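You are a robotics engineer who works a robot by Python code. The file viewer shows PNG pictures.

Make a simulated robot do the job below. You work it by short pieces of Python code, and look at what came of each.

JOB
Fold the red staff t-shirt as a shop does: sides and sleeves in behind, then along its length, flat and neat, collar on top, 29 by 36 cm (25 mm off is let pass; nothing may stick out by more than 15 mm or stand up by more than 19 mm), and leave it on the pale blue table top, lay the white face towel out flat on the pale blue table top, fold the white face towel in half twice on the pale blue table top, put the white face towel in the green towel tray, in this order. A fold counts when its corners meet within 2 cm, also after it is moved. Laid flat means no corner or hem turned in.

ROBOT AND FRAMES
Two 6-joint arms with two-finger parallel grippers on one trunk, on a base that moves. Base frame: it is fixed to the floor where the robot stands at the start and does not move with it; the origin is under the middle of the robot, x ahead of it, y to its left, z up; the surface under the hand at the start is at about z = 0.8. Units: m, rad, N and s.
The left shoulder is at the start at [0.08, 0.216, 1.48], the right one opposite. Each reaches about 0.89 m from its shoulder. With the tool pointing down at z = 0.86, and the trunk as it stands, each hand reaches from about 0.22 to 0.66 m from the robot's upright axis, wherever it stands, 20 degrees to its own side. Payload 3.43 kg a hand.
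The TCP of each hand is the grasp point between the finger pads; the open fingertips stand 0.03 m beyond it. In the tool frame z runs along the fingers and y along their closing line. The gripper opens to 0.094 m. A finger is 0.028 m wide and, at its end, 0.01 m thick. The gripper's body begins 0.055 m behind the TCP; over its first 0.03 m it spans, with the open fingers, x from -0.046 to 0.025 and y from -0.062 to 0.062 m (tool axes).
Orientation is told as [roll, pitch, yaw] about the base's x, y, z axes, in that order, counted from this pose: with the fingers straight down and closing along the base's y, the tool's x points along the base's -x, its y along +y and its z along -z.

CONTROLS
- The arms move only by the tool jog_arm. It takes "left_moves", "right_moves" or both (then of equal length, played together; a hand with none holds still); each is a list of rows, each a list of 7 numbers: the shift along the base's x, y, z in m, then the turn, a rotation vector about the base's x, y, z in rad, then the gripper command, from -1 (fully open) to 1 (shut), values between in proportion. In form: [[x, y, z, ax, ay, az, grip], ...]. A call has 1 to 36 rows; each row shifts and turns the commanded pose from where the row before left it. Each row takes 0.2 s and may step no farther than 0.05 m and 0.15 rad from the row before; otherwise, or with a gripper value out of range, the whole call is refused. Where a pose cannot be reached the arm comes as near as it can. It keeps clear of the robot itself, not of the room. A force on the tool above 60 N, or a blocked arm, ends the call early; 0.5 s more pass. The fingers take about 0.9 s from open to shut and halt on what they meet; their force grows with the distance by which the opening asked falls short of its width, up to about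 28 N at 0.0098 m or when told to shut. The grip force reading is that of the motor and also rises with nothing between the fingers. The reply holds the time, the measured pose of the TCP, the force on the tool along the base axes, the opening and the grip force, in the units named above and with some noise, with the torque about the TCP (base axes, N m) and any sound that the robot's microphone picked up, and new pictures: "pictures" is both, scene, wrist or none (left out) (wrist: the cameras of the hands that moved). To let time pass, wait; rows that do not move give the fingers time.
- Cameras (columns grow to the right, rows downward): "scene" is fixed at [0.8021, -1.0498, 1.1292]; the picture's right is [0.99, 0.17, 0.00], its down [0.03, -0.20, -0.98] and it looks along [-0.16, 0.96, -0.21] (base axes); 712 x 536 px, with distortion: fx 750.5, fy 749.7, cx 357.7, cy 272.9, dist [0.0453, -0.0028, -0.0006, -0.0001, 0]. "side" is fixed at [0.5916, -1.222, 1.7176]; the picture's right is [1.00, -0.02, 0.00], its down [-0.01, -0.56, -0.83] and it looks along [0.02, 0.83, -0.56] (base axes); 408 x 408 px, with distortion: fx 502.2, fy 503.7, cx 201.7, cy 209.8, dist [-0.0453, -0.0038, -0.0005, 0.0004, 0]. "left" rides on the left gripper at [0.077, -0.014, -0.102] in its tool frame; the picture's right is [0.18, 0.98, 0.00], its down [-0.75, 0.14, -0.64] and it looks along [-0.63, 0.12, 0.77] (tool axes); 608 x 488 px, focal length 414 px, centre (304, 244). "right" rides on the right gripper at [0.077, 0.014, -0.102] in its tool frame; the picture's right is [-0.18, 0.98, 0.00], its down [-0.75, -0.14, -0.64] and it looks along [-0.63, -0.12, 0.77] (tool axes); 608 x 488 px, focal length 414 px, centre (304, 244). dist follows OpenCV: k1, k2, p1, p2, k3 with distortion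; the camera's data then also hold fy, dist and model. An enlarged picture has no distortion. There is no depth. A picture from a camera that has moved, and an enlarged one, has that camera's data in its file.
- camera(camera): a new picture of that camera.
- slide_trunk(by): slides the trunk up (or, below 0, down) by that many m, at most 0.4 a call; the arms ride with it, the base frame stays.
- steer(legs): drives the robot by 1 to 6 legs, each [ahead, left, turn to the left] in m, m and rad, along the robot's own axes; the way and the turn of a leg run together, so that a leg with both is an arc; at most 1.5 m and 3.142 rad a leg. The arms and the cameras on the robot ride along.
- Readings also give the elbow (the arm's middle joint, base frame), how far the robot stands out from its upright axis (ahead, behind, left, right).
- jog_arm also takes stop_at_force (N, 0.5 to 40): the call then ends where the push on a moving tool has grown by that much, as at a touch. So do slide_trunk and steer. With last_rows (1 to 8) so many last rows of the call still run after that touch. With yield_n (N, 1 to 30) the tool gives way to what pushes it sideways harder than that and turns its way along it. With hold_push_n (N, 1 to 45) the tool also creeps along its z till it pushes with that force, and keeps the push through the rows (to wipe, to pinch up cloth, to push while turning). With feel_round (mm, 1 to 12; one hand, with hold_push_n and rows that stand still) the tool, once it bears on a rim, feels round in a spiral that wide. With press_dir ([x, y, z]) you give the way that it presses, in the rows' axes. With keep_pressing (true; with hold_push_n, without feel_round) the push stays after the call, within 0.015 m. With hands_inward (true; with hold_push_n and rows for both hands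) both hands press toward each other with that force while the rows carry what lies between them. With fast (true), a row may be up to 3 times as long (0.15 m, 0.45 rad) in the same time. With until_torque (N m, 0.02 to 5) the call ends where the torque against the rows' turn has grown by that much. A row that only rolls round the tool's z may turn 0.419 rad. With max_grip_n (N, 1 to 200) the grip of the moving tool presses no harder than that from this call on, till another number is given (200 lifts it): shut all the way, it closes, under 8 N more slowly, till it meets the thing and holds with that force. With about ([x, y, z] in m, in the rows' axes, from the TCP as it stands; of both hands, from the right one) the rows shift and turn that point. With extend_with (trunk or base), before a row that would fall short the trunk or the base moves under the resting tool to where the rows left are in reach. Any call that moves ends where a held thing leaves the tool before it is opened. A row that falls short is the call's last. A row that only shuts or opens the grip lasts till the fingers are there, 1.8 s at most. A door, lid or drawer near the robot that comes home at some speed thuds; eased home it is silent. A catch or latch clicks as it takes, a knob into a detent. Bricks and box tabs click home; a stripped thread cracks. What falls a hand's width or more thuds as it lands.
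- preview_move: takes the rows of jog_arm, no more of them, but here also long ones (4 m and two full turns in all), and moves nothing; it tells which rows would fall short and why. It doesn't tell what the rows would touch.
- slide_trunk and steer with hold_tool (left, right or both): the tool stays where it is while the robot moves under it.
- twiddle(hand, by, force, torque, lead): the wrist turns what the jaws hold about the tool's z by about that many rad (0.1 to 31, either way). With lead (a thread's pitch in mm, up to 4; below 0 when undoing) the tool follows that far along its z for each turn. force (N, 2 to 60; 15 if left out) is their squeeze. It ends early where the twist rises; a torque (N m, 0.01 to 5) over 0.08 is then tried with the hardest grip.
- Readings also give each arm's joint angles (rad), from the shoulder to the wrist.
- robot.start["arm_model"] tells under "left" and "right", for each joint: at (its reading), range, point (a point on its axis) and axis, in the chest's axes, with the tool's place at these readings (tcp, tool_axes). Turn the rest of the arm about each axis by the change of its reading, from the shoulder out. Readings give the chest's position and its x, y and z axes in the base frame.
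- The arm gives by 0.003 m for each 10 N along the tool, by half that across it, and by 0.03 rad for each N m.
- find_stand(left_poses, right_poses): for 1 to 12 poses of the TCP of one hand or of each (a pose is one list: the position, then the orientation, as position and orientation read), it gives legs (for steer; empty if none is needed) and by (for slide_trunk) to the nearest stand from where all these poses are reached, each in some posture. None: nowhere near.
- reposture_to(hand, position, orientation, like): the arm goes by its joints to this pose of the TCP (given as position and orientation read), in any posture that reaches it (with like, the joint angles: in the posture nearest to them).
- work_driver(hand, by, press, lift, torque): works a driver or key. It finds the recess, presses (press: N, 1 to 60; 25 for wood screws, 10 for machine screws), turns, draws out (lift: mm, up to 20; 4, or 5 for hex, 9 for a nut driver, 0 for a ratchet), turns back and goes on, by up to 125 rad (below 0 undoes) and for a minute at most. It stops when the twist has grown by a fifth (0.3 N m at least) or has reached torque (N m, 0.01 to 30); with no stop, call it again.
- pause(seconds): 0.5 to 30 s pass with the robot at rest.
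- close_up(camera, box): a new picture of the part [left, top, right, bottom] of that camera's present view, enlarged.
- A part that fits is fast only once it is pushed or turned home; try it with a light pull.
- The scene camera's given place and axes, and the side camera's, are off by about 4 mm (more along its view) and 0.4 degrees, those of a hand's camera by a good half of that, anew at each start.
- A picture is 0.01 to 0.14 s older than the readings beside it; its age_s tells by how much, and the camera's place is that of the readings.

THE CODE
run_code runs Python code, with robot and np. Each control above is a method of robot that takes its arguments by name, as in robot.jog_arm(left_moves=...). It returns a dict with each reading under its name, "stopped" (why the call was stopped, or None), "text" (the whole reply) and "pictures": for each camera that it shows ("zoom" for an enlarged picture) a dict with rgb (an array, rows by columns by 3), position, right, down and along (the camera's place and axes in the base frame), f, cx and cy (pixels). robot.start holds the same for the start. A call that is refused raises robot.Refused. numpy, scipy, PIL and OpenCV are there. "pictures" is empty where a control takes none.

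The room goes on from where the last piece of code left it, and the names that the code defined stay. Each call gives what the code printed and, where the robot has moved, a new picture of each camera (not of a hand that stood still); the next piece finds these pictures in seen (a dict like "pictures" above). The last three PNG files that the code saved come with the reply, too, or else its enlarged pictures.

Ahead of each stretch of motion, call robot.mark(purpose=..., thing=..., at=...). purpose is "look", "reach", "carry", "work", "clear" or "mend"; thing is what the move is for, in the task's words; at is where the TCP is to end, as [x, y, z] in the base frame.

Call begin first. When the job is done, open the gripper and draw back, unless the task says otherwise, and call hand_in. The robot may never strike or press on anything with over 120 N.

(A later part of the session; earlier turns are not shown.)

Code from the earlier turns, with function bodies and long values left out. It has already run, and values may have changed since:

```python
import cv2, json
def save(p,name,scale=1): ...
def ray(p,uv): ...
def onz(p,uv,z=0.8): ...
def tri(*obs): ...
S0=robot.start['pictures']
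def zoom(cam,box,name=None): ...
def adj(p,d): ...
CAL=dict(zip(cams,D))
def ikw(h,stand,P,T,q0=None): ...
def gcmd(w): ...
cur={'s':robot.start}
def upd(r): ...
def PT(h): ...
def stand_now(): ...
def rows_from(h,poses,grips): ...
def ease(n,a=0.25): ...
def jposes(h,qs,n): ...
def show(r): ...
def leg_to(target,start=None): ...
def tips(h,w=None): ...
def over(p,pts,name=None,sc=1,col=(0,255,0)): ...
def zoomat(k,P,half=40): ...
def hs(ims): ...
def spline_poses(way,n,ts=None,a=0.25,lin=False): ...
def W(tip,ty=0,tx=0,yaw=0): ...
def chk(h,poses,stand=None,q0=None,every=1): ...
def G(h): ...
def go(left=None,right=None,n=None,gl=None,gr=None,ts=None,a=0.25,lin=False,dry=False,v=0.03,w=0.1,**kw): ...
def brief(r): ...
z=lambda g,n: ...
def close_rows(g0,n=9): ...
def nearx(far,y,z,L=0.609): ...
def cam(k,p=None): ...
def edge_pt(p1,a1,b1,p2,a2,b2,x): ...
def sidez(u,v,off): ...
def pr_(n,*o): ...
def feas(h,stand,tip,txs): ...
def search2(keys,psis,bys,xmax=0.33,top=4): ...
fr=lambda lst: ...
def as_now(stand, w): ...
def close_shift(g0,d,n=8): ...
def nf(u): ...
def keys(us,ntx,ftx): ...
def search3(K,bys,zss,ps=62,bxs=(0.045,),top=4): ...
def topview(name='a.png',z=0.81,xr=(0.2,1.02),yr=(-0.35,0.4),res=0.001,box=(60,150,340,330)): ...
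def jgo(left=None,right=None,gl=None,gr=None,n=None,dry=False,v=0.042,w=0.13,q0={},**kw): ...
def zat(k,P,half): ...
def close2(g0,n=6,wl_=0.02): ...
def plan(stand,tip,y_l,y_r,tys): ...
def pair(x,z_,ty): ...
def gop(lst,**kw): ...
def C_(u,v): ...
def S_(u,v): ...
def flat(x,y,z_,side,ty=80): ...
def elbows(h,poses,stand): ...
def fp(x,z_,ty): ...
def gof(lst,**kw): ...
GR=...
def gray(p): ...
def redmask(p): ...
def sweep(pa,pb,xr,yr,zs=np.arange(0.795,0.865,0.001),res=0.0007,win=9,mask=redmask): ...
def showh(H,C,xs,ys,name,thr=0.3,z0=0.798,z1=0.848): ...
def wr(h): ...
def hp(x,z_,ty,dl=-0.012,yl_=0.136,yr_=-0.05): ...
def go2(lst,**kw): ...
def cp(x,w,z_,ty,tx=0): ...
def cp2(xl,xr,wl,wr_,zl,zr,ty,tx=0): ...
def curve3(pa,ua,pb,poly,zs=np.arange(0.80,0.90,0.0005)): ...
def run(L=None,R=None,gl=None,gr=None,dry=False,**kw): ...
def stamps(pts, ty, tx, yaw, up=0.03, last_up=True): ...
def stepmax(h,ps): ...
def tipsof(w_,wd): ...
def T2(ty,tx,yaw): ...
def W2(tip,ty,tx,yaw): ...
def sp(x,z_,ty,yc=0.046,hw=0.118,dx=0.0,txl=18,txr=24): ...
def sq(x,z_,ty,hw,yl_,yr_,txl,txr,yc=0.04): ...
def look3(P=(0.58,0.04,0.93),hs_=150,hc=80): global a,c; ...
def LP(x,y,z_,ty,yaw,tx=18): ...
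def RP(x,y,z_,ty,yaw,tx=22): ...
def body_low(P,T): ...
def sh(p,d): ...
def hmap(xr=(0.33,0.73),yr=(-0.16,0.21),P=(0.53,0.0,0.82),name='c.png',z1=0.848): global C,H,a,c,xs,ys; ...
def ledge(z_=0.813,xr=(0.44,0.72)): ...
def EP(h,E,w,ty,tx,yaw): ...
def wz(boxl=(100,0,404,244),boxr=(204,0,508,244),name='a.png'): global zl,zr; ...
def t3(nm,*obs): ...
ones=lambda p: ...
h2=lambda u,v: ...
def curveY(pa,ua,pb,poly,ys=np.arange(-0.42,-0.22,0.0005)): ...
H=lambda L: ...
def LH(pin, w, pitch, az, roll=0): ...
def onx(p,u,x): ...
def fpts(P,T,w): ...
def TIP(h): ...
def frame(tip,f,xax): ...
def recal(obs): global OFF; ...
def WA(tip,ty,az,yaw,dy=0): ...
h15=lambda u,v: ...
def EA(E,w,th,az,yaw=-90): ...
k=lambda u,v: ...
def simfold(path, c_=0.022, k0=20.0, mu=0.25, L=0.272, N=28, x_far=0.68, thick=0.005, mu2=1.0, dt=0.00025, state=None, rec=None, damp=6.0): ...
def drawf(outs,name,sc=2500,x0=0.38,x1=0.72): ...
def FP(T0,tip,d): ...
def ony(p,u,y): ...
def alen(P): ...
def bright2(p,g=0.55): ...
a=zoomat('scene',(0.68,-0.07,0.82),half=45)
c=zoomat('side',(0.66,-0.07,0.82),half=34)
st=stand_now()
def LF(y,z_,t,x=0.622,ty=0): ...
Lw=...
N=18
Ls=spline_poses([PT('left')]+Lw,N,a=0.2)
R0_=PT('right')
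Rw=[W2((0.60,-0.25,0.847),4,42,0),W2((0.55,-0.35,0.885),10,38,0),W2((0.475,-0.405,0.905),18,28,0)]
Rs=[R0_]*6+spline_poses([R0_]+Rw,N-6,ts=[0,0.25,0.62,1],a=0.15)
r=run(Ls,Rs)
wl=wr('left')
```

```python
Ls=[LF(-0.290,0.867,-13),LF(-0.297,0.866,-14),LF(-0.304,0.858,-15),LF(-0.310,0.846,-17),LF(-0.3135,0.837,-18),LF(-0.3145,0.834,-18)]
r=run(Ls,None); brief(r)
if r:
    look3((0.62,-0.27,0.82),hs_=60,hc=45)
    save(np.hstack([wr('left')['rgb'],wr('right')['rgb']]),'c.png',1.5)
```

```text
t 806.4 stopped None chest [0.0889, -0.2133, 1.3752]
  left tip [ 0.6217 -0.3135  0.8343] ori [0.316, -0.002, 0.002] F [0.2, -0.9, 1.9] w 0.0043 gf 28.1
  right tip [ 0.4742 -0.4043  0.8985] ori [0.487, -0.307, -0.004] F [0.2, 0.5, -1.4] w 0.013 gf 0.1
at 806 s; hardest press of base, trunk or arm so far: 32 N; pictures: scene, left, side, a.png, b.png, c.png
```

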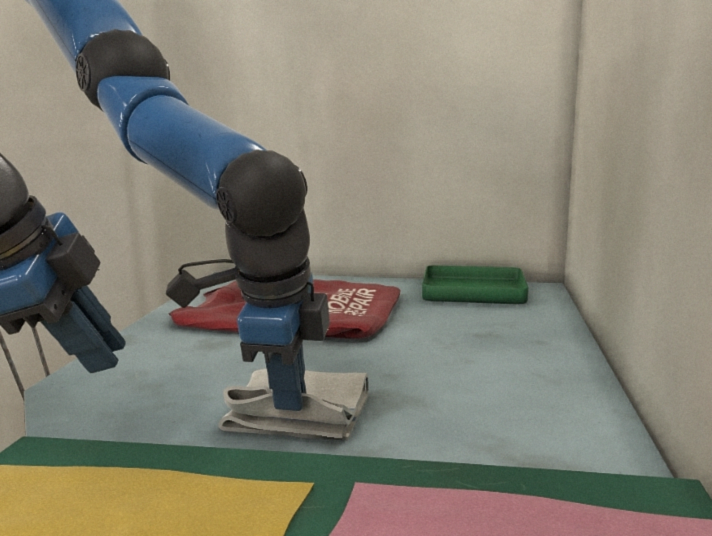

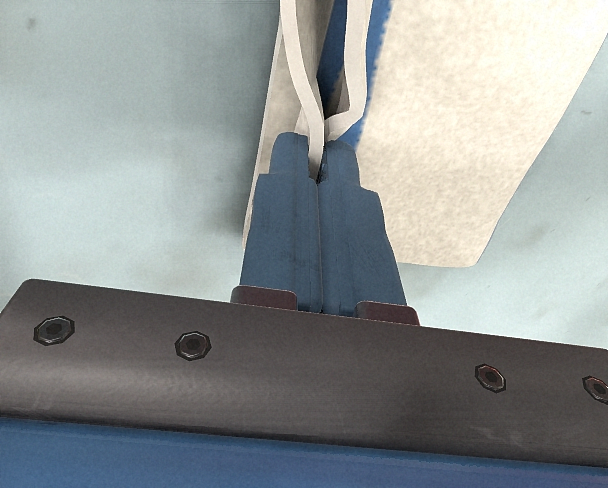

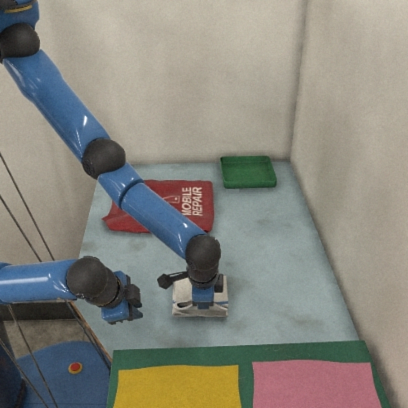

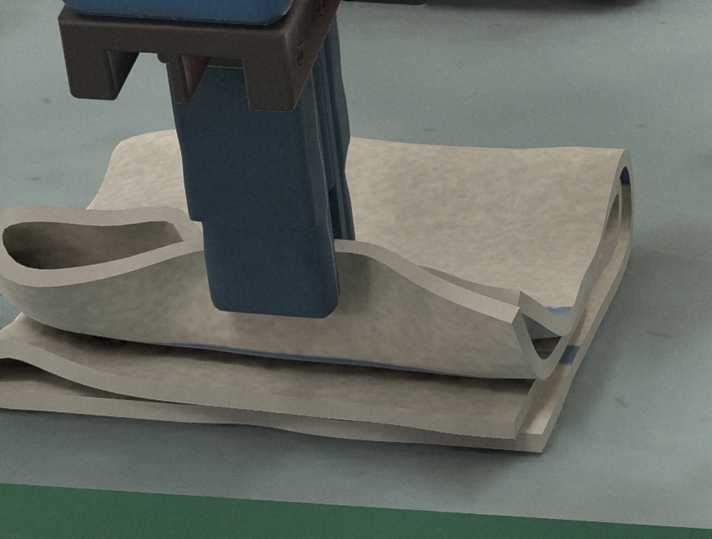

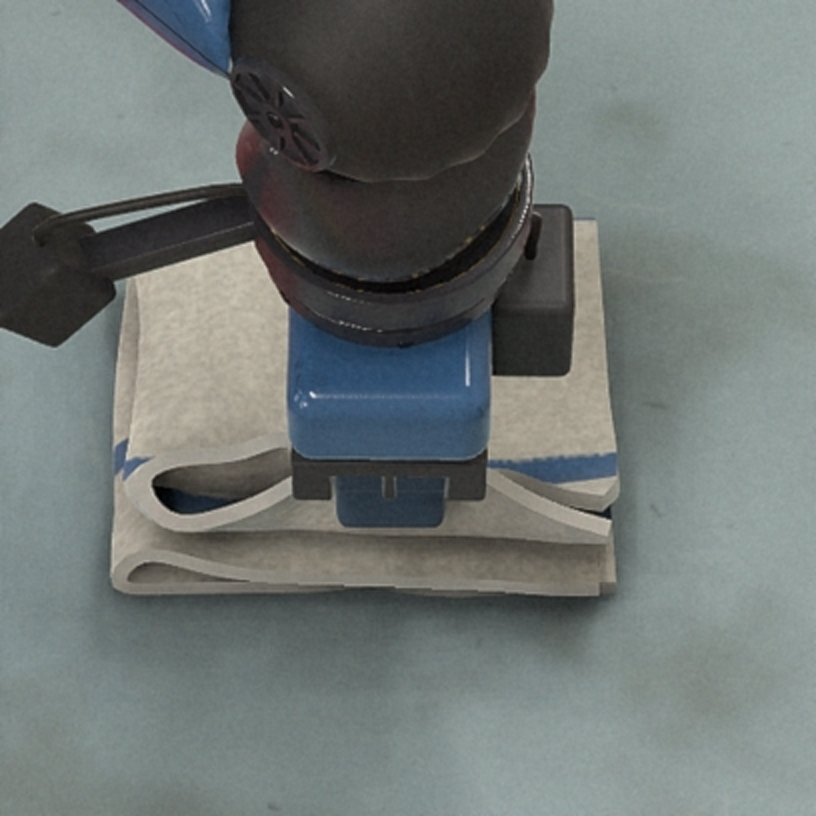

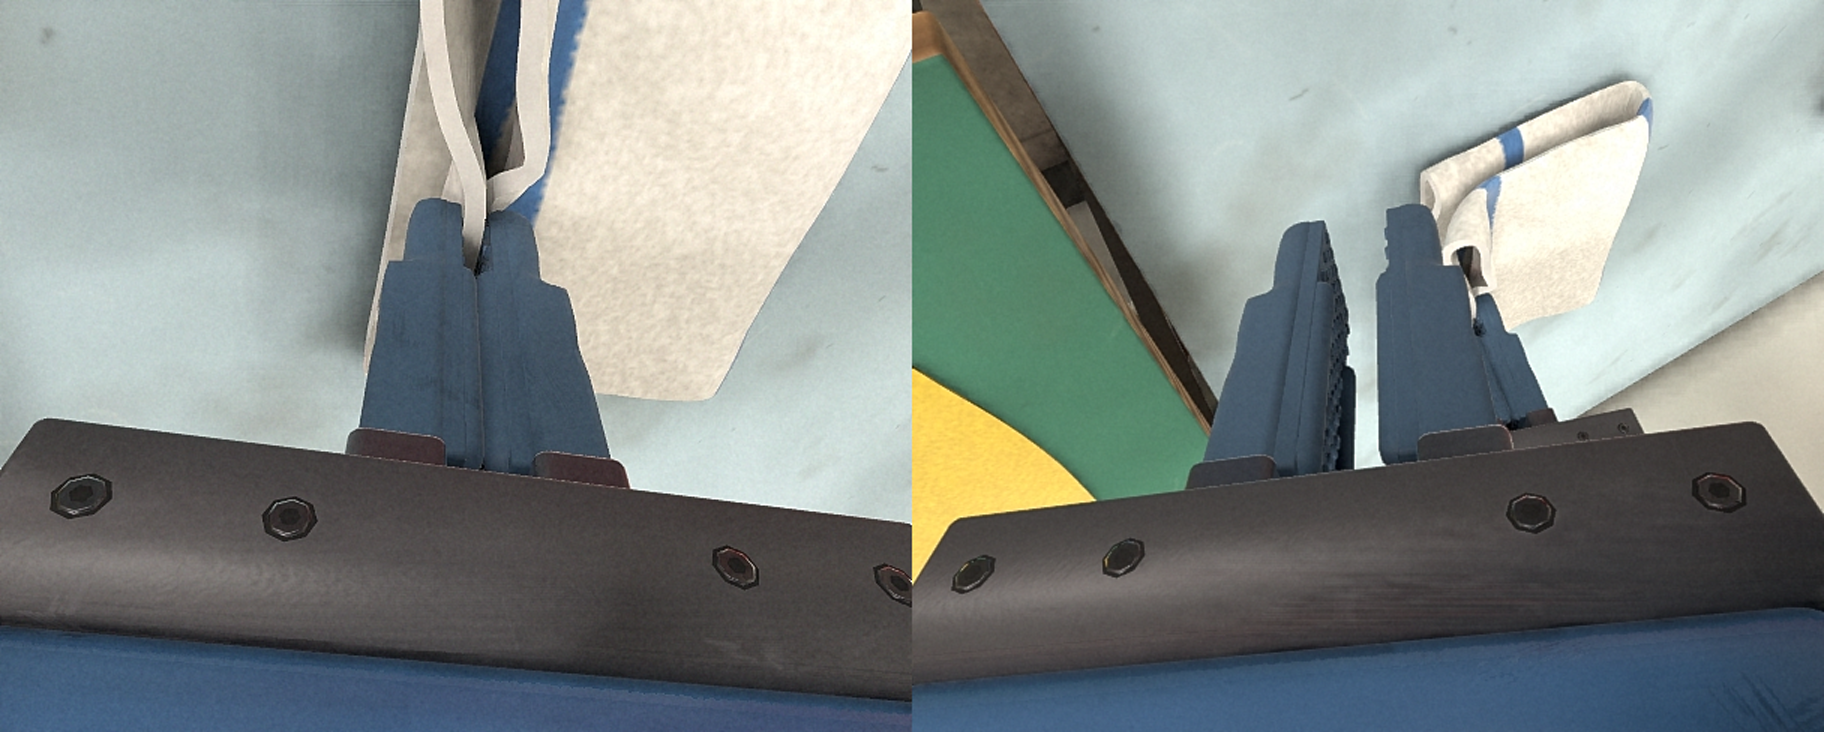

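```python
import inspect
s=inspect.getsource(go); print(s[:1500])
brief(cur['s']); print(GR)
look3((0.61,-0.26,0.82),60,40)
p=wr('left'); save(p,'c.png')
```

```text
t 806.4 stopped None chest [0.0889, -0.2133, 1.3752]
  left tip [ 0.6217 -0.3135  0.8343] ori [0.316, -0.002, 0.002] F [0.2, -0.9, 1.9] w 0.0043 gf 28.1
  right tip [ 0.4742 -0.4043  0.8985] ori [0.487, -0.307, -0.004] F [0.2, 0.5, -1.4] w 0.013 gf 0.1
{'left': 1.0, 'right': 0.7234042553191489}
at 806 s; hardest press of base, trunk or arm so far: 32 N; pictures: a.png, b.png, c.png
```

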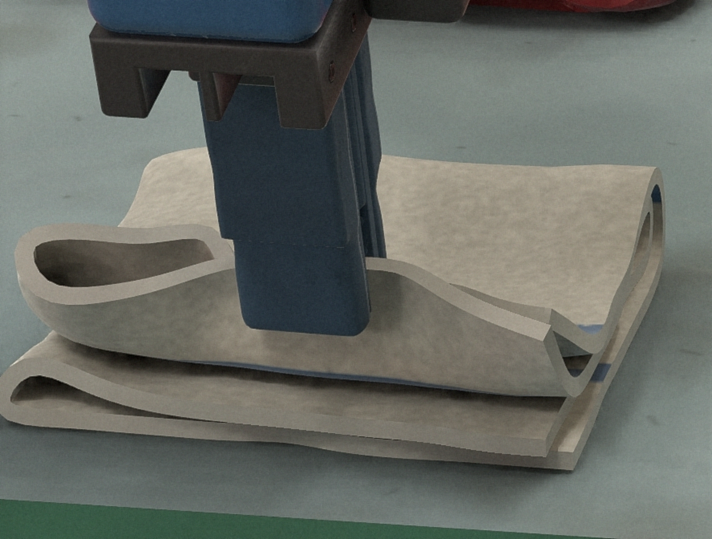

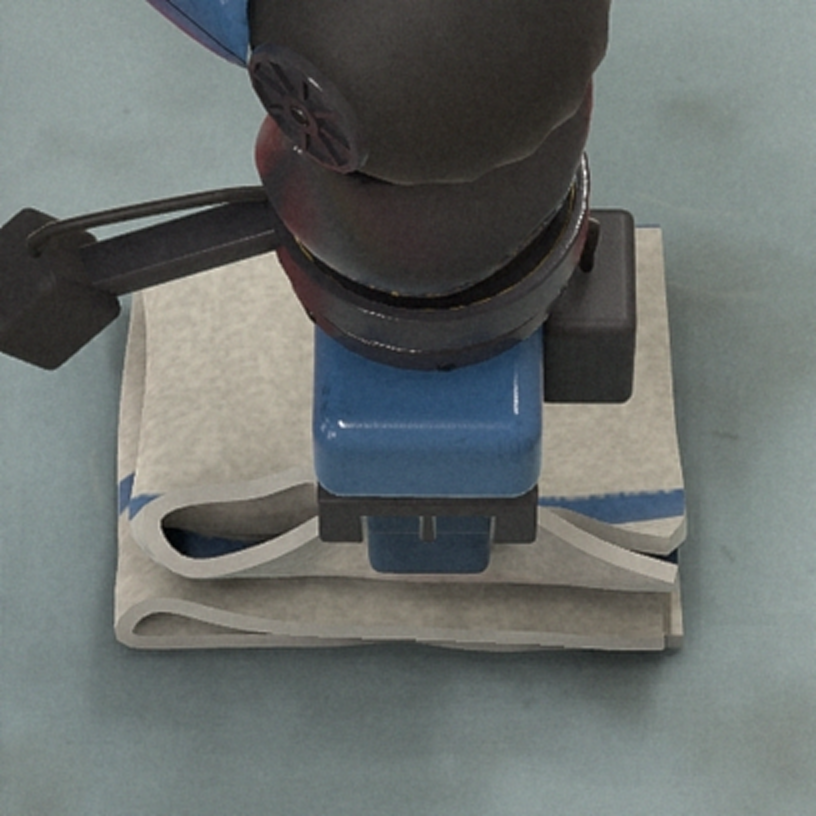

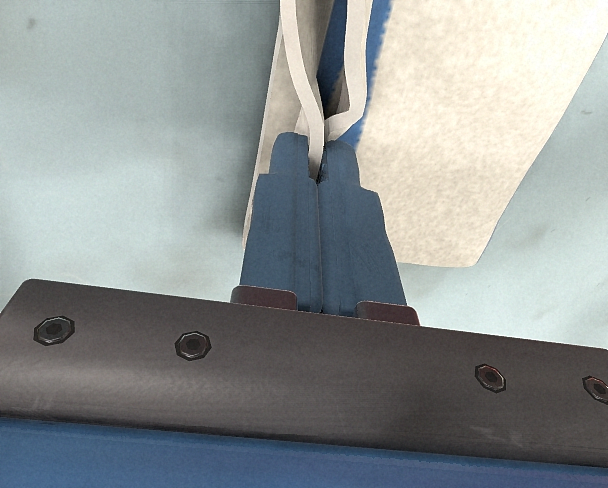

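```python
ta=zoomat('scene',(0.79,0.365,0.82),half=45); save(ta,'a.png',1.5)
tc=zoomat('side',(0.79,0.365,0.82),half=34); save(tc,'b.png',2.5)
p=robot.camera(camera='side')['pictures']['side']; save(p,'c.png',2)
for h in ['left','right']:
    print(h,[ (j['range'],round(j['at'],2)) for j in robot.start['arm_model'][h]['joints']] if 'joints' in robot.start['arm_model'][h] else robot.start['arm_model'][h])
    print(cur['s'][h+'_joint angles'])
print({k:v for k,v in cur['s'].items() if k not in('pictures','text')})
```

```text
left {'at': [-0.13334, 0.4468, 0.0, 1.48074, -0.00017, -1.92719, 0.13299], 'range': [[-1.8675, 1.8675], [-1.15192, 2.16421], [0.0, 0.0], [0.03491, 2.56563], [-2.86234, 2.86234], [-2.00713, 2.00713], [-3.00197, 3.00197]], 'point': [[0.0796, 0.2157, 0.1021], [0.0797, 0.2157, 0.0002], [0.1262, 0.2094, -0.0978], [0.268, 0.1904, -0.3106], [0.3752, 0.176, -0.3098], [0.5757, 0.1491, -0.2343], [0.5758, 0.1491, -0.3043]], 'axis': [[-0.0002, 0.0, 1.0], [-0.1329, -0.9911, 0.0], [0.0, 0.0, 0.0], [-0.1329, -0.9911, 0.0], [-0.9286, 0.1246, -0.3494], [-0.1329, -0.9911, -0.0002], [-0.0006, -0.0001, 1.0]], 'slides': [False, False, False, False, False, False, False], 'tcp': [0.5758, 0.1492, -0.4393], 'tool_axes': [[-1.0, 0.0002, -0.0006], [0.0002, 1.0, 0.0001], [0.0006, 0.0001, -1.0]]}
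[-0.723, 0.866, 0.0, 0.468, -0.239, -1.543, 0.742]
right {'at': [0.13439, -0.01169, 0.0, 2.02458, 0.00105, -2.0101, -0.13474], 'range': [[-1.8675, 1.8675], [-1.15192, 2.16421], [0.0, 0.0], [0.03491, 2.56563], [-2.86234, 2.86234], [-2.00713, 2.00713], [-3.00197, 3.00197]], 'point': [[0.0796, -0.2156, 0.1021], [0.0797, -0.2156, 0.0002], [0.0784, -0.2154, -0.1085], [0.1122, -0.22, -0.3626], [0.2189, -0.2344, -0.3526], [0.4123, -0.2605, -0.2601], [0.4126, -0.2605, -0.3301]], 'axis': [[0.0002, 0.0, -1.0], [-0.1339, -0.991, 0.0], [0.0, 0.0, 0.0], [-0.1339, -0.991, 0.0], [0.8956, -0.121, 0.4281], [-0.1334, -0.9911, -0.001], [0.0032, 0.0006, -1.0]], 'slides': [False, False, False, False, False, False, False], 'tcp': [0.413, -0.2604, -0.4651], 'tool_axes': [[-1.0, -0.0009, -0.0032], [-0.0009, 1.0, 0.0006], [0.0032, 0.0006, -1.0]]}
[0.36, -0.25, 0.0, 2.208, 0.576, -1.803, -0.237]
{'stopped': None, 'time': 806.4, 'left_position': [0.6217, -0.3228, 0.8628], 'left_orientation': [0.316, -0.002, 0.002], 'left_wrist_force': [0.2, -0.9, 1.9], 'left_ft_torque': [-0.12, 0.09, -0.02], 'left_gripper_width': 0.0043, 'left_gripper_force': 28.1, 'left_joint angles': [-0.723, 0.866, 0.0, 0.468, -0.239, -1.543, 0.742], 'left_elbow': [0.394, -0.192, 1.169], 'right_position': [0.4661, -0.4183, 0.9279], 'right_orientation': [0.487, -0.307, -0.004], 'right_wrist_force': [0.2, 0.5, -1.4], 'right_ft_torque': [0.0, 0.13, 0.07], 'right_gripper_width': 0.013, 'right_gripper_force': 0.1, 'right_joint angles': [0.36, -0.25, 0.0, 2.208, 0.576, -1.803, -0.237], 'right_elbow': [0.121, -0.41, 1.015], "left joints allow a turn about the tool's z of": [3.665, -2.269], 'trunk travel left (down, up)': [-0.707, 0.133], 'robot x, y, heading': [0.088, -0.2131, 0.011], 'stands out': [0.58, 0.38, 0.38, 0.38], 'chest position':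 [0.0889, -0.2133, 1.3752], 'chest axes': [[0.9999, 0.0141, -0.0001], [-0.0141, 0.9999, -0.0001], [0.0001, 0.0001, 1.0]], 'hardest press of base, trunk or arm so far': '32 N', 'stops so far': 1}
at 806 s; hardest press of base, trunk or arm so far: 32 N; pictures: a.png, b.png, c.png
```

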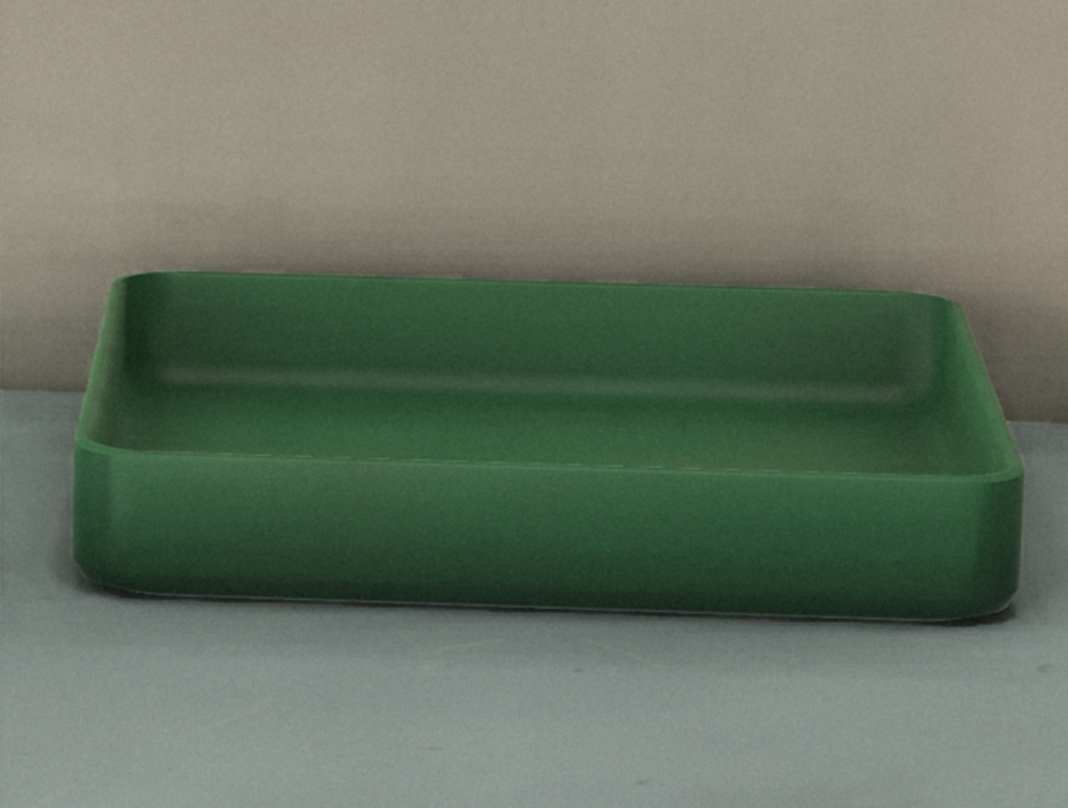

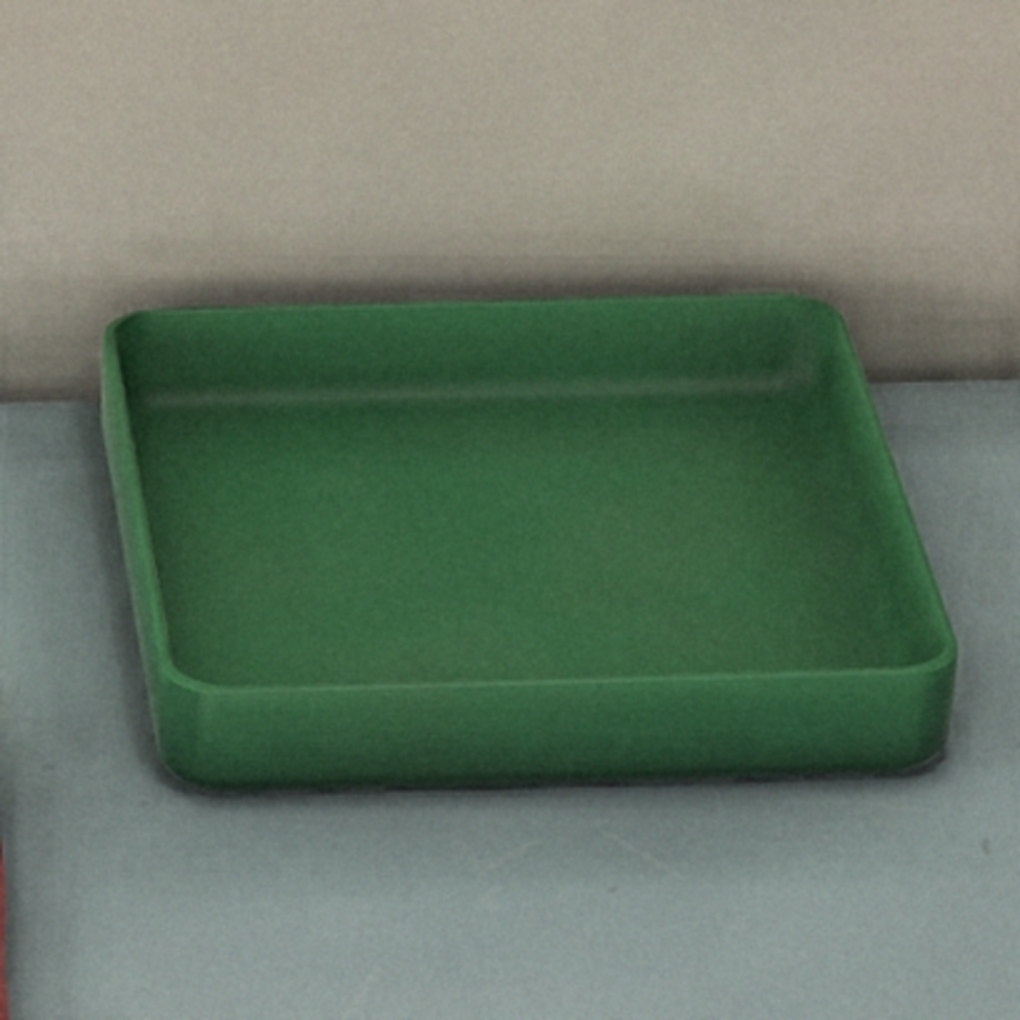

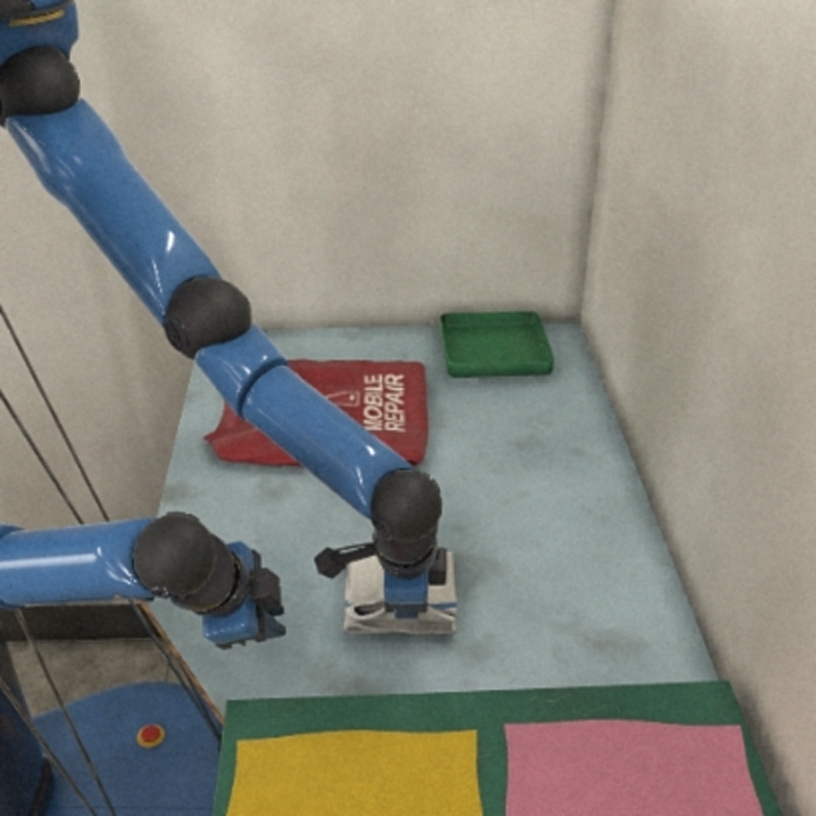

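```python
def U(u,s): return ((u[0]+0.5)/s-0.5,(u[1]+0.5)/s-0.5)
obs={'y0':[(ta,U((130,451),1.5)),(ta,U((960,476),1.5)),(tc,U((220,689),2.5)),(tc,U((900,671),2.5))],
'y1':[(ta,U((180,272),1.5)),(ta,U((910,292),1.5)),(tc,U((160,309),2.5)),(tc,U((790,293),2.5))],
'x0':[(ta,U((78,430),1.5)),(ta,U((112,285),1.5)),(tc,U((108,340),2.5)),(tc,U((162,665),2.5))],
'x1':[(ta,U((1020,460),1.5)),(ta,U((962,305),1.5)),(tc,U((845,320),2.5)),(tc,U((955,640),2.5))]}
for z in (0.824,0.828,0.832):
    print(z)
    for k,v in obs.items(): print(' ',k,[onz(p,u,z)[:2].round(4).tolist() for p,u in v])
print('bottom',[onz(p,u,0.802)[:2].round(4).tolist() for p,u in [(ta,U((130,595),1.5)),(ta,U((950,622),1.5)),(tc,U((220,788),2.5)),(tc,U((890,770),2.5))]])
print('wall',[onz(p,u,0.80)[:2].round(4).tolist() for p,u in [(ta,U((20,391),1.5)),(ta,U((1050,421),1.5)),(tc,U((30,402),2.5)),(tc,U((1000,380),2.5))]])
```

```text
0.824
  y0 [[0.7097, 0.2933], [0.8721, 0.2981], [0.7128, 0.28], [0.87, 0.2842]]
  y1 [[0.7076, 0.475], [0.8693, 0.4792], [0.7097, 0.4632], [0.8681, 0.4678]]
  x0 [[0.6979, 0.3105], [0.6936, 0.4579], [0.6959, 0.4474], [0.7001, 0.291]]
  x1 [[0.8845, 0.3143], [0.8801, 0.4666], [0.88, 0.4534], [0.8847, 0.2978]]
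0.828
  y0 [[0.7109, 0.2759], [0.8712, 0.2807], [0.7122, 0.2734], [0.8687, 0.2776]]
  y1 [[0.7089, 0.4552], [0.8684, 0.4594], [0.7092, 0.4558], [0.8669, 0.4604]]
  x0 [[0.6993, 0.2929], [0.695, 0.4383], [0.6954, 0.4401], [0.6996, 0.2843]]
  x1 [[0.8834, 0.2966], [0.879, 0.4469], [0.8787, 0.446], [0.8834, 0.2912]]
0.832
  y0 [[0.7121, 0.2585], [0.8702, 0.2633], [0.7117, 0.2668], [0.8675, 0.271]]
  y1 [[0.7101, 0.4354], [0.8675, 0.4395], [0.7087, 0.4484], [0.8656, 0.453]]
  x0 [[0.7006, 0.2753], [0.6964, 0.4188], [0.6949, 0.4327], [0.6991, 0.2777]]
  x1 [[0.8823, 0.279], [0.878, 0.4273], [0.8774, 0.4386], [0.8821, 0.2845]]
bottom [[0.7123, 0.2632], [0.8699, 0.2679], [0.7129, 0.2723], [0.8683, 0.2765]]
wall [[0.6738, 0.4533], [0.8998, 0.46], [0.6774, 0.4596], [0.9226, 0.4651]]
at 806 s; hardest press of base, trunk or arm so far: 32 N; pictures: none, as the robot has not moved
```

```python
p=robot.camera(camera='scene')['pictures']['scene']; save(bright2(p,0.7),'a.png',1.5)
q=zoom('side',(0,170,150,320)); save(bright2(q,0.6),'b.png',2)
save(np.hstack([cv2.resize(bright2(S0['side'],0.6),(536,536)),bright2(S0['scene'],0.6)]),'c.png',1.2)
print(robot.start['text'][:2500])
```

```text
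time: 0.0
left_position: [0.5763, 0.1491, 1.0401]
left_orientation: [0.0, 0.0, 0.0]
left_wrist_force: [0.0, 0.0, 0.0]
left_ft_torque: [0.0, 0.0, 0.0]
left_gripper_width: 0.094
left_gripper_force: 0.1
left_joint angles: [-0.133, 0.447, 0.0, 1.48, 0.0, -1.927, 0.133]
left_elbow: [0.268, 0.19, 1.169]
right_position: [0.4135, -0.2605, 1.0144]
right_orientation: [0.0, -0.003, 0.002]
right_wrist_force: [0.0, 0.0, 0.0]
right_ft_torque: [0.0, 0.0, 0.0]
right_gripper_width: 0.094
right_gripper_force: 0.0
right_joint angles: [0.134, -0.012, 0.0, 2.025, 0.002, -2.011, -0.134]
right_elbow: [0.112, -0.22, 1.117]
trunk travel left (down, up): [-0.811, 0.029]
robot x, y, heading: [0.0065, -0.002, 0.002]
stands out: [0.62, 0.33, 0.3, 0.32]
chest position: [0.0003, 0.0, 1.4799]
chest axes: [[1.0, 0.0, -0.0002], [0.0, 1.0, 0.0], [0.0002, 0.0, 1.0]]
at 806 s; hardest press of base, trunk or arm so far: 32 N; pictures: a.png, b.png, c.png
```

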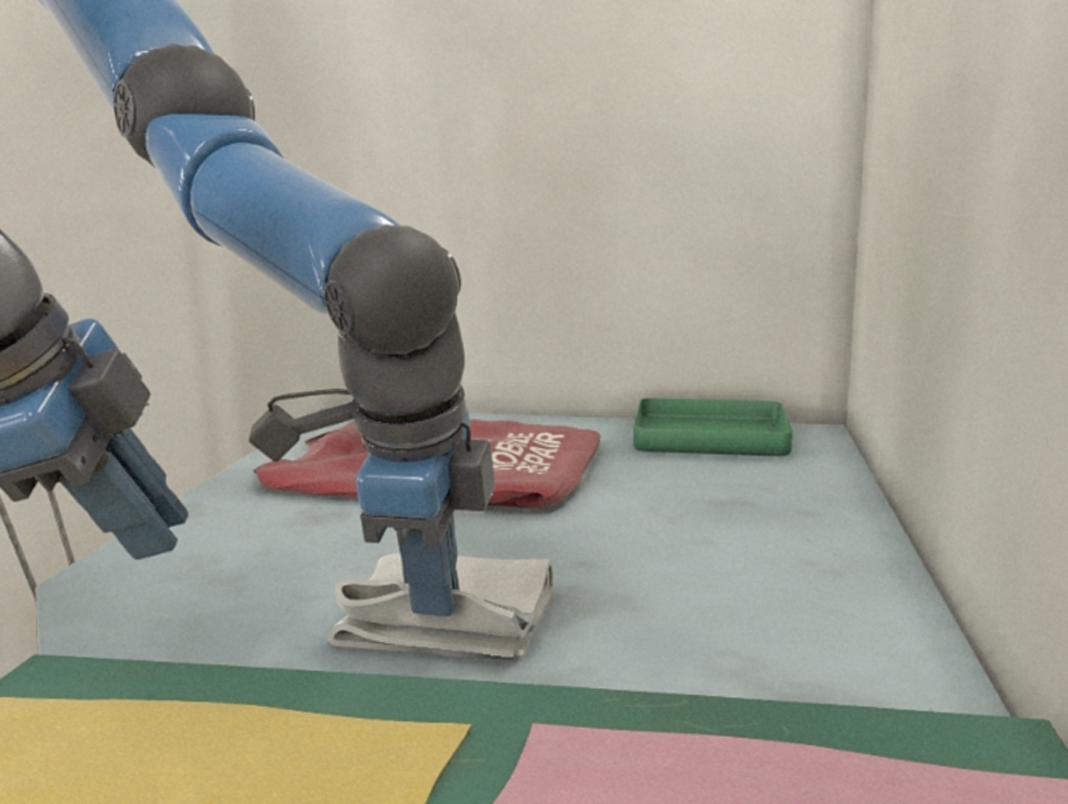

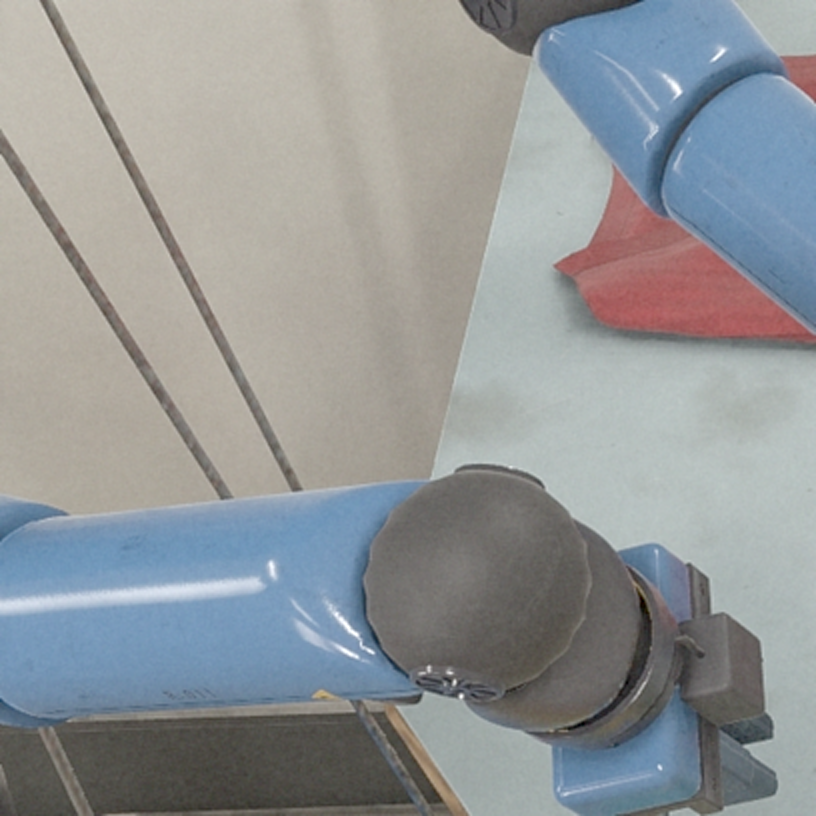

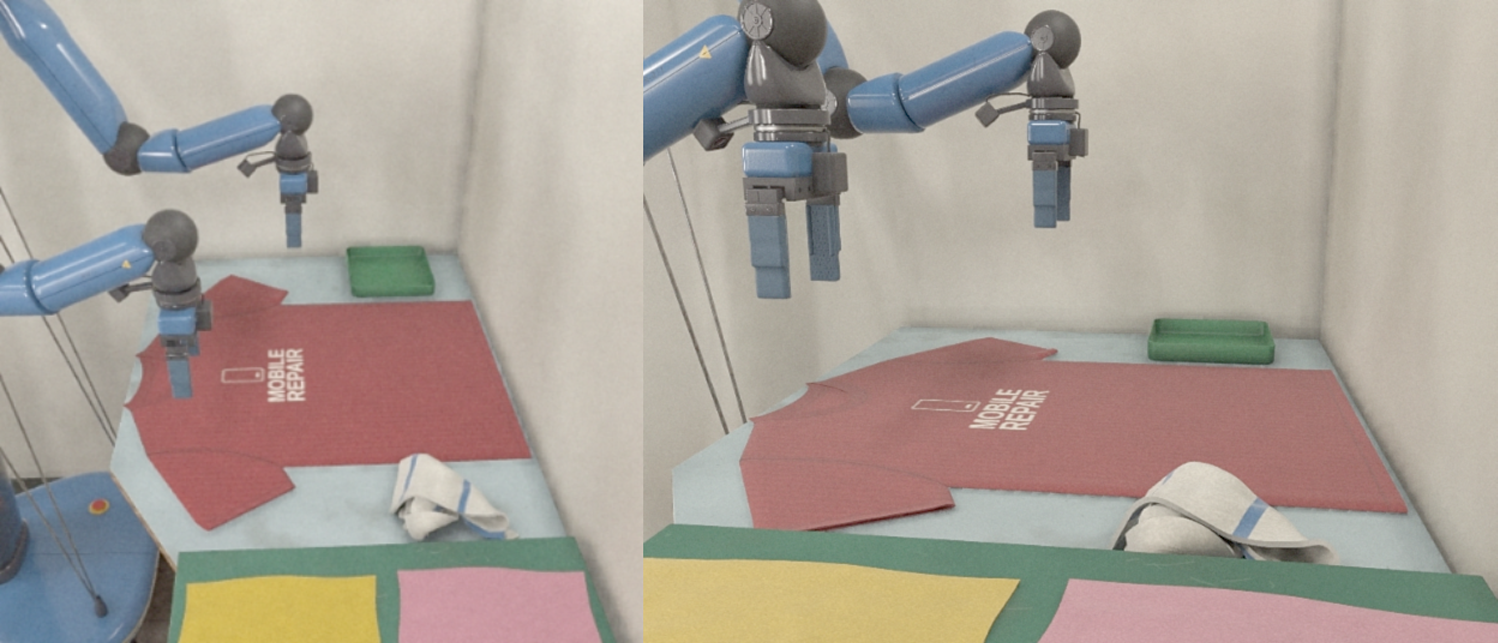

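```python
save(bright2(S0['side'],0.6)[100:408,0:140],'a.png',4)
save(bright2(S0['scene'],0.6)[100:450,0:160],'b.png',3)
p=robot.camera(camera='side')['pictures']['side']; save(bright2(p,0.6)[100:408,0:140],'c.png',4)
```

```text
at 806 s; hardest press of base, trunk or arm so far: 32 N; pictures: a.png, b.png, c.png
```

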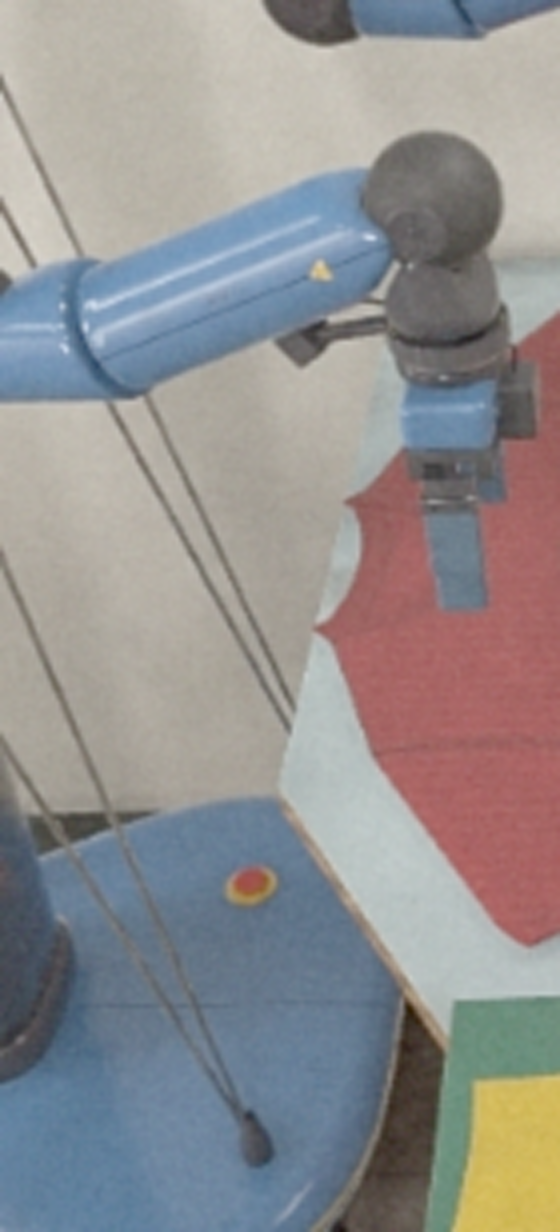

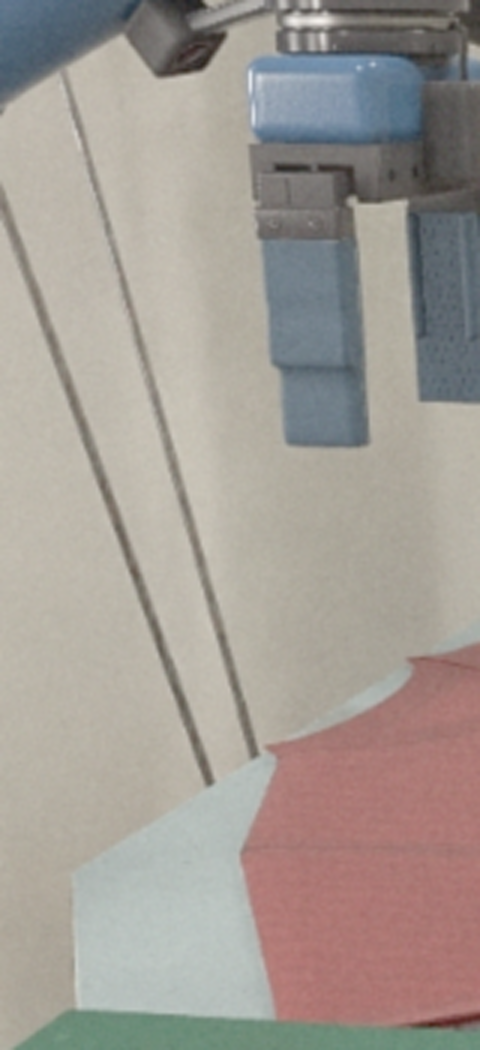

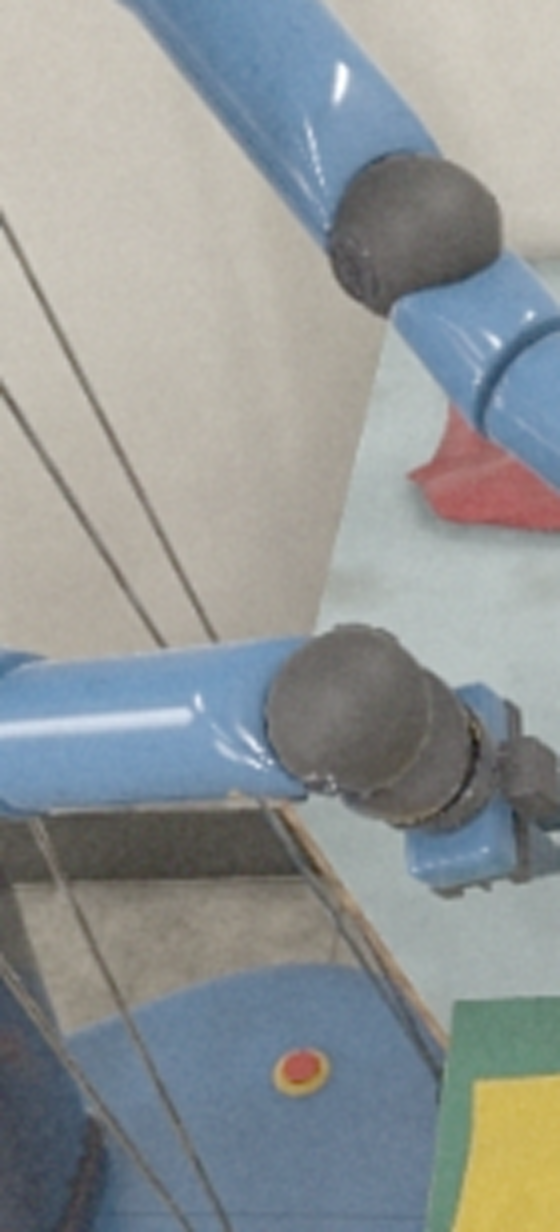

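```python
def c0(k): return adj(S0[k],CAL[k])
ps0=c0('side'); pc0=c0('scene'); ps1=dict(cam('side',p)); ps1['position']=ps1['position']-np.array([0.0815,-0.2111,0])
def us(u): return ((u[0]+.5)/4-.5,(u[1]+.5)/4-.5+100)
def uc(u): return ((u[0]+.5)/3-.5,(u[1]+.5)/3-.5+100)
def plane(p,u,v):
    n=np.cross(ray(p,u),ray(p,v)); n/=np.linalg.norm(n); return n,n@p['position']
def lineat(pl,z):
    A=np.array([n[:2] for n,d in pl]); b=np.array([d-n[2]*z for n,d in pl]); return np.linalg.lstsq(A,b,rcond=None)[0].round(3)
L1=[plane(ps0,us((0,80)),us((293,718))),plane(ps1,us((0,212)),us((215,640))),plane(pc0,uc((65,75)),uc((253,755)))]
L2=[plane(ps0,us((0,200)),us((287,730))),plane(ps1,us((0,383)),us((163,645))),plane(pc0,uc((0,190)),uc((210,785)))]
R1=[plane(ps0,us((0,550)),us((245,1115))),plane(ps1,us((35,820)),us((228,1230)))]
R2=[plane(ps0,us((0,738)),us((243,1118))),plane(ps1,us((0,958)),us((190,1230)))]
for nm,L in (('L1',L1),('L2',L2),('R1',R1),('R2',R2)): print(nm,[lineat(L,z) for z in (0.3,0.5,0.76,0.8,1.0)])
print('estop',tri((ps0,us((252,884))),(ps1,us((301,1070)))))
print('table edge',[onz(ps0,us(u),0.8).round(3) for u in [(283,790),(447,1035),(390,320),(318,620)]])
print('skirting',[onz(cam('side',p),us(u),0.0).round(3) for u in [(20,880),(300,875)]])
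```

```text
L1 [array([0.218, 0.106]), array([0.173, 0.112]), array([0.114, 0.121]), array([0.105, 0.122]), array([0.06 , 0.128])]
L2 [array([0.205, 0.126]), array([0.169, 0.095]), array([0.123, 0.056]), array([0.116, 0.05 ]), array([0.08 , 0.019])]
R1 [array([ 0.079, -0.04 ]), array([ 0.057, -0.04 ]), array([ 0.027, -0.041]), array([ 0.023, -0.041]), array([ 0.001, -0.041])]
R2 [array([ 0.088, -0.081]), array([ 0.036, -0.075]), array([-0.033, -0.067]), array([-0.044, -0.066]), array([-0.096, -0.059])]
estop (array([0.05694005, 0.22823719, 0.18623459]), [1.4011384179343203, 1.530423522274248])
table edge [array([ 0.272, -0.273,  0.8  ]), array([ 0.403, -0.473,  0.8  ]), array([0.254, 0.318, 0.8  ]), array([ 0.264, -0.1  ,  0.8  ])]
skirting [array([-0.287,  0.44 , -0.   ]), array([0.038, 0.444, 0.   ])]
at 806 s; hardest press of base, trunk or arm so far: 32 N; pictures: none, as the robot has not moved
```

```python
hov=LF(-0.205,0.885,35,x=0.618)
robot.mark(purpose='clear',thing='white face towel',at=hov[0].round(3).tolist())
ps=[LF(-0.3160,0.834,-18),LF(-0.3200,0.833,-18),LF(-0.3245,0.832,-18),LF(-0.3290,0.833,-18),LF(-0.3335,0.838,-18),LF(-0.337,0.848,-17),LF(-0.338,0.862,-15)]
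gs=[gcmd(0.014),gcmd(0.022),gcmd(0.028),gcmd(0.028),gcmd(0.028),gcmd(0.028),gcmd(0.028)]
tail=spline_poses([ps[-1],LF(-0.325,0.888,-8),LF(-0.27,0.898,14,x=0.62),hov],11,ts=[0,0.22,0.6,1],a=0.2)
ps+=tail; gs+=list(np.interp(np.arange(11),[0,2,8],[gcmd(0.028),gcmd(0.028),gcmd(0.013)]))
chk('left',ps)
r=run(L=ps,gl=gs); brief(r)
look3((0.61,-0.26,0.82),60,40)
```

```text
left err 0.0053 J1 -0.75..-0.18 elbow 0.22..1.52 roll -0.24..0.61 wrist -1.79..-1.41 J7 0.27..0.78
n 18 left hand would fall short: row 5 (row 5: the arm is stretched; short by 0.007 m and 0.0 rad; another posture of the arm reaches the last pose; with extend_with the robot looks for a place from which the rows are in reach)
not moved
at 806 s; hardest press of base, trunk or arm so far: 32 N; pictures: scene, side, a.png, b.png
```

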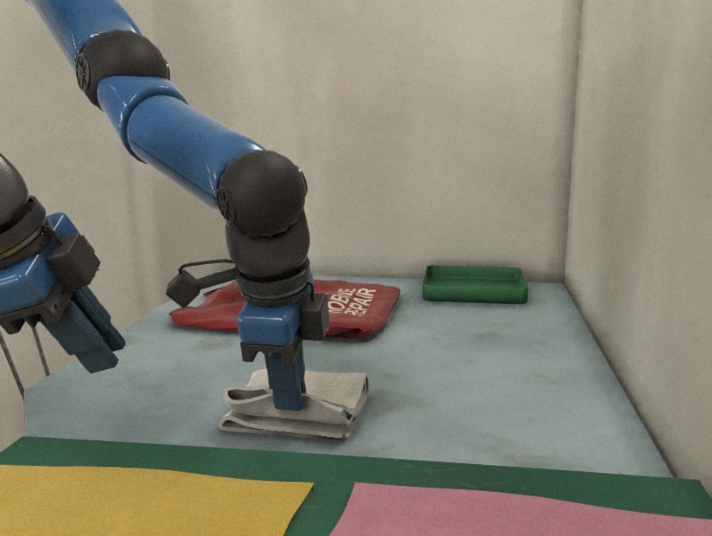

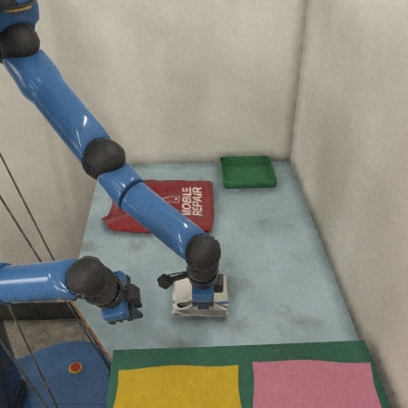

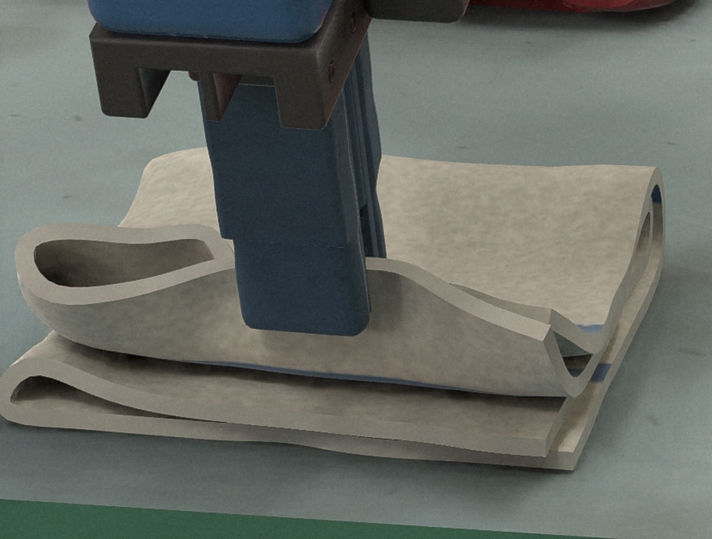

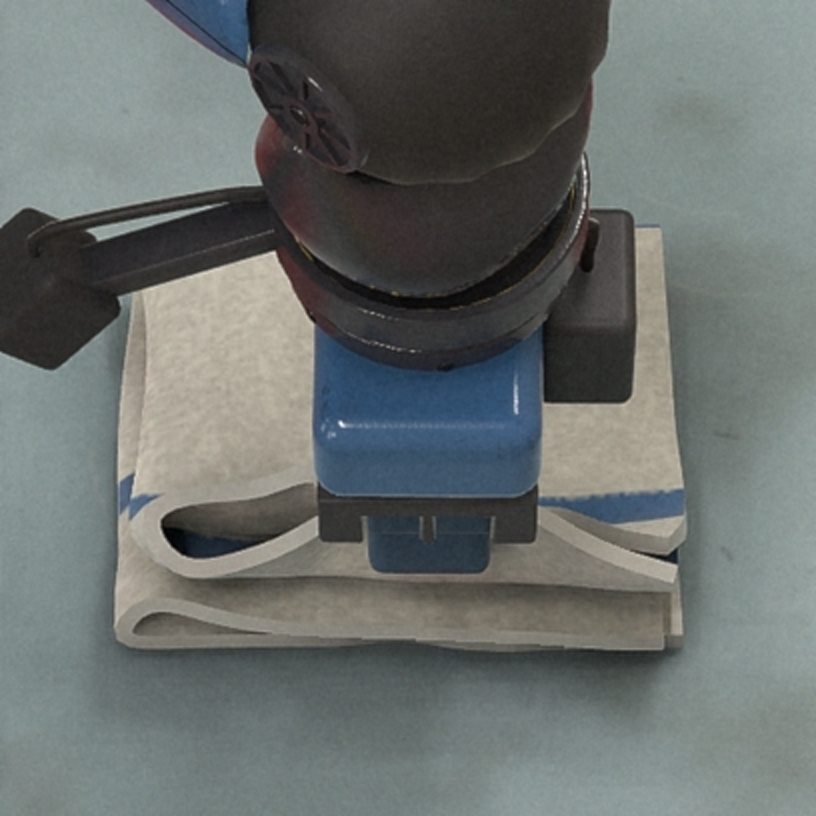

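```python
ps=[LF(-0.3160,0.834,-18),LF(-0.3200,0.833,-16.5),LF(-0.3245,0.832,-15),LF(-0.3290,0.833,-13.5),LF(-0.3335,0.838,-12),LF(-0.337,0.848,-11),LF(-0.338,0.862,-10)]
gs=[gcmd(0.014),gcmd(0.022),gcmd(0.028),gcmd(0.028),gcmd(0.028),gcmd(0.028),gcmd(0.028)]
tail=spline_poses([ps[-1],LF(-0.325,0.888,-4),LF(-0.27,0.898,16,x=0.62),hov],11,ts=[0,0.22,0.6,1],a=0.2)
ps+=tail; gs+=list(np.interp(np.arange(11),[0,2,8],[gcmd(0.028),gcmd(0.028),gcmd(0.013)]))
chk('left',ps)
r=run(L=ps,gl=gs); brief(r)
look3((0.61,-0.26,0.82),60,40)
```

```text
left err 0.0001 J1 -0.72..-0.18 elbow 0.42..1.52 roll -0.24..0.61 wrist -1.77..-1.52 J7 0.27..0.75
t 810.7 stopped None chest [0.0889, -0.2137, 1.3752]
  left tip [ 0.618  -0.2058  0.885 ] ori [-0.611, 0.0, -0.002] F [1.7, -0.2, 0.9] w 0.0124 gf 0.0
  right tip [ 0.4743 -0.4046  0.8984] ori [0.487, -0.307, -0.004] F [-0.2, 0.5, -0.6] w 0.013 gf 0.0
at 811 s; hardest press of base, trunk or arm so far: 32 N; pictures: scene, left, side, a.png, b.png
```

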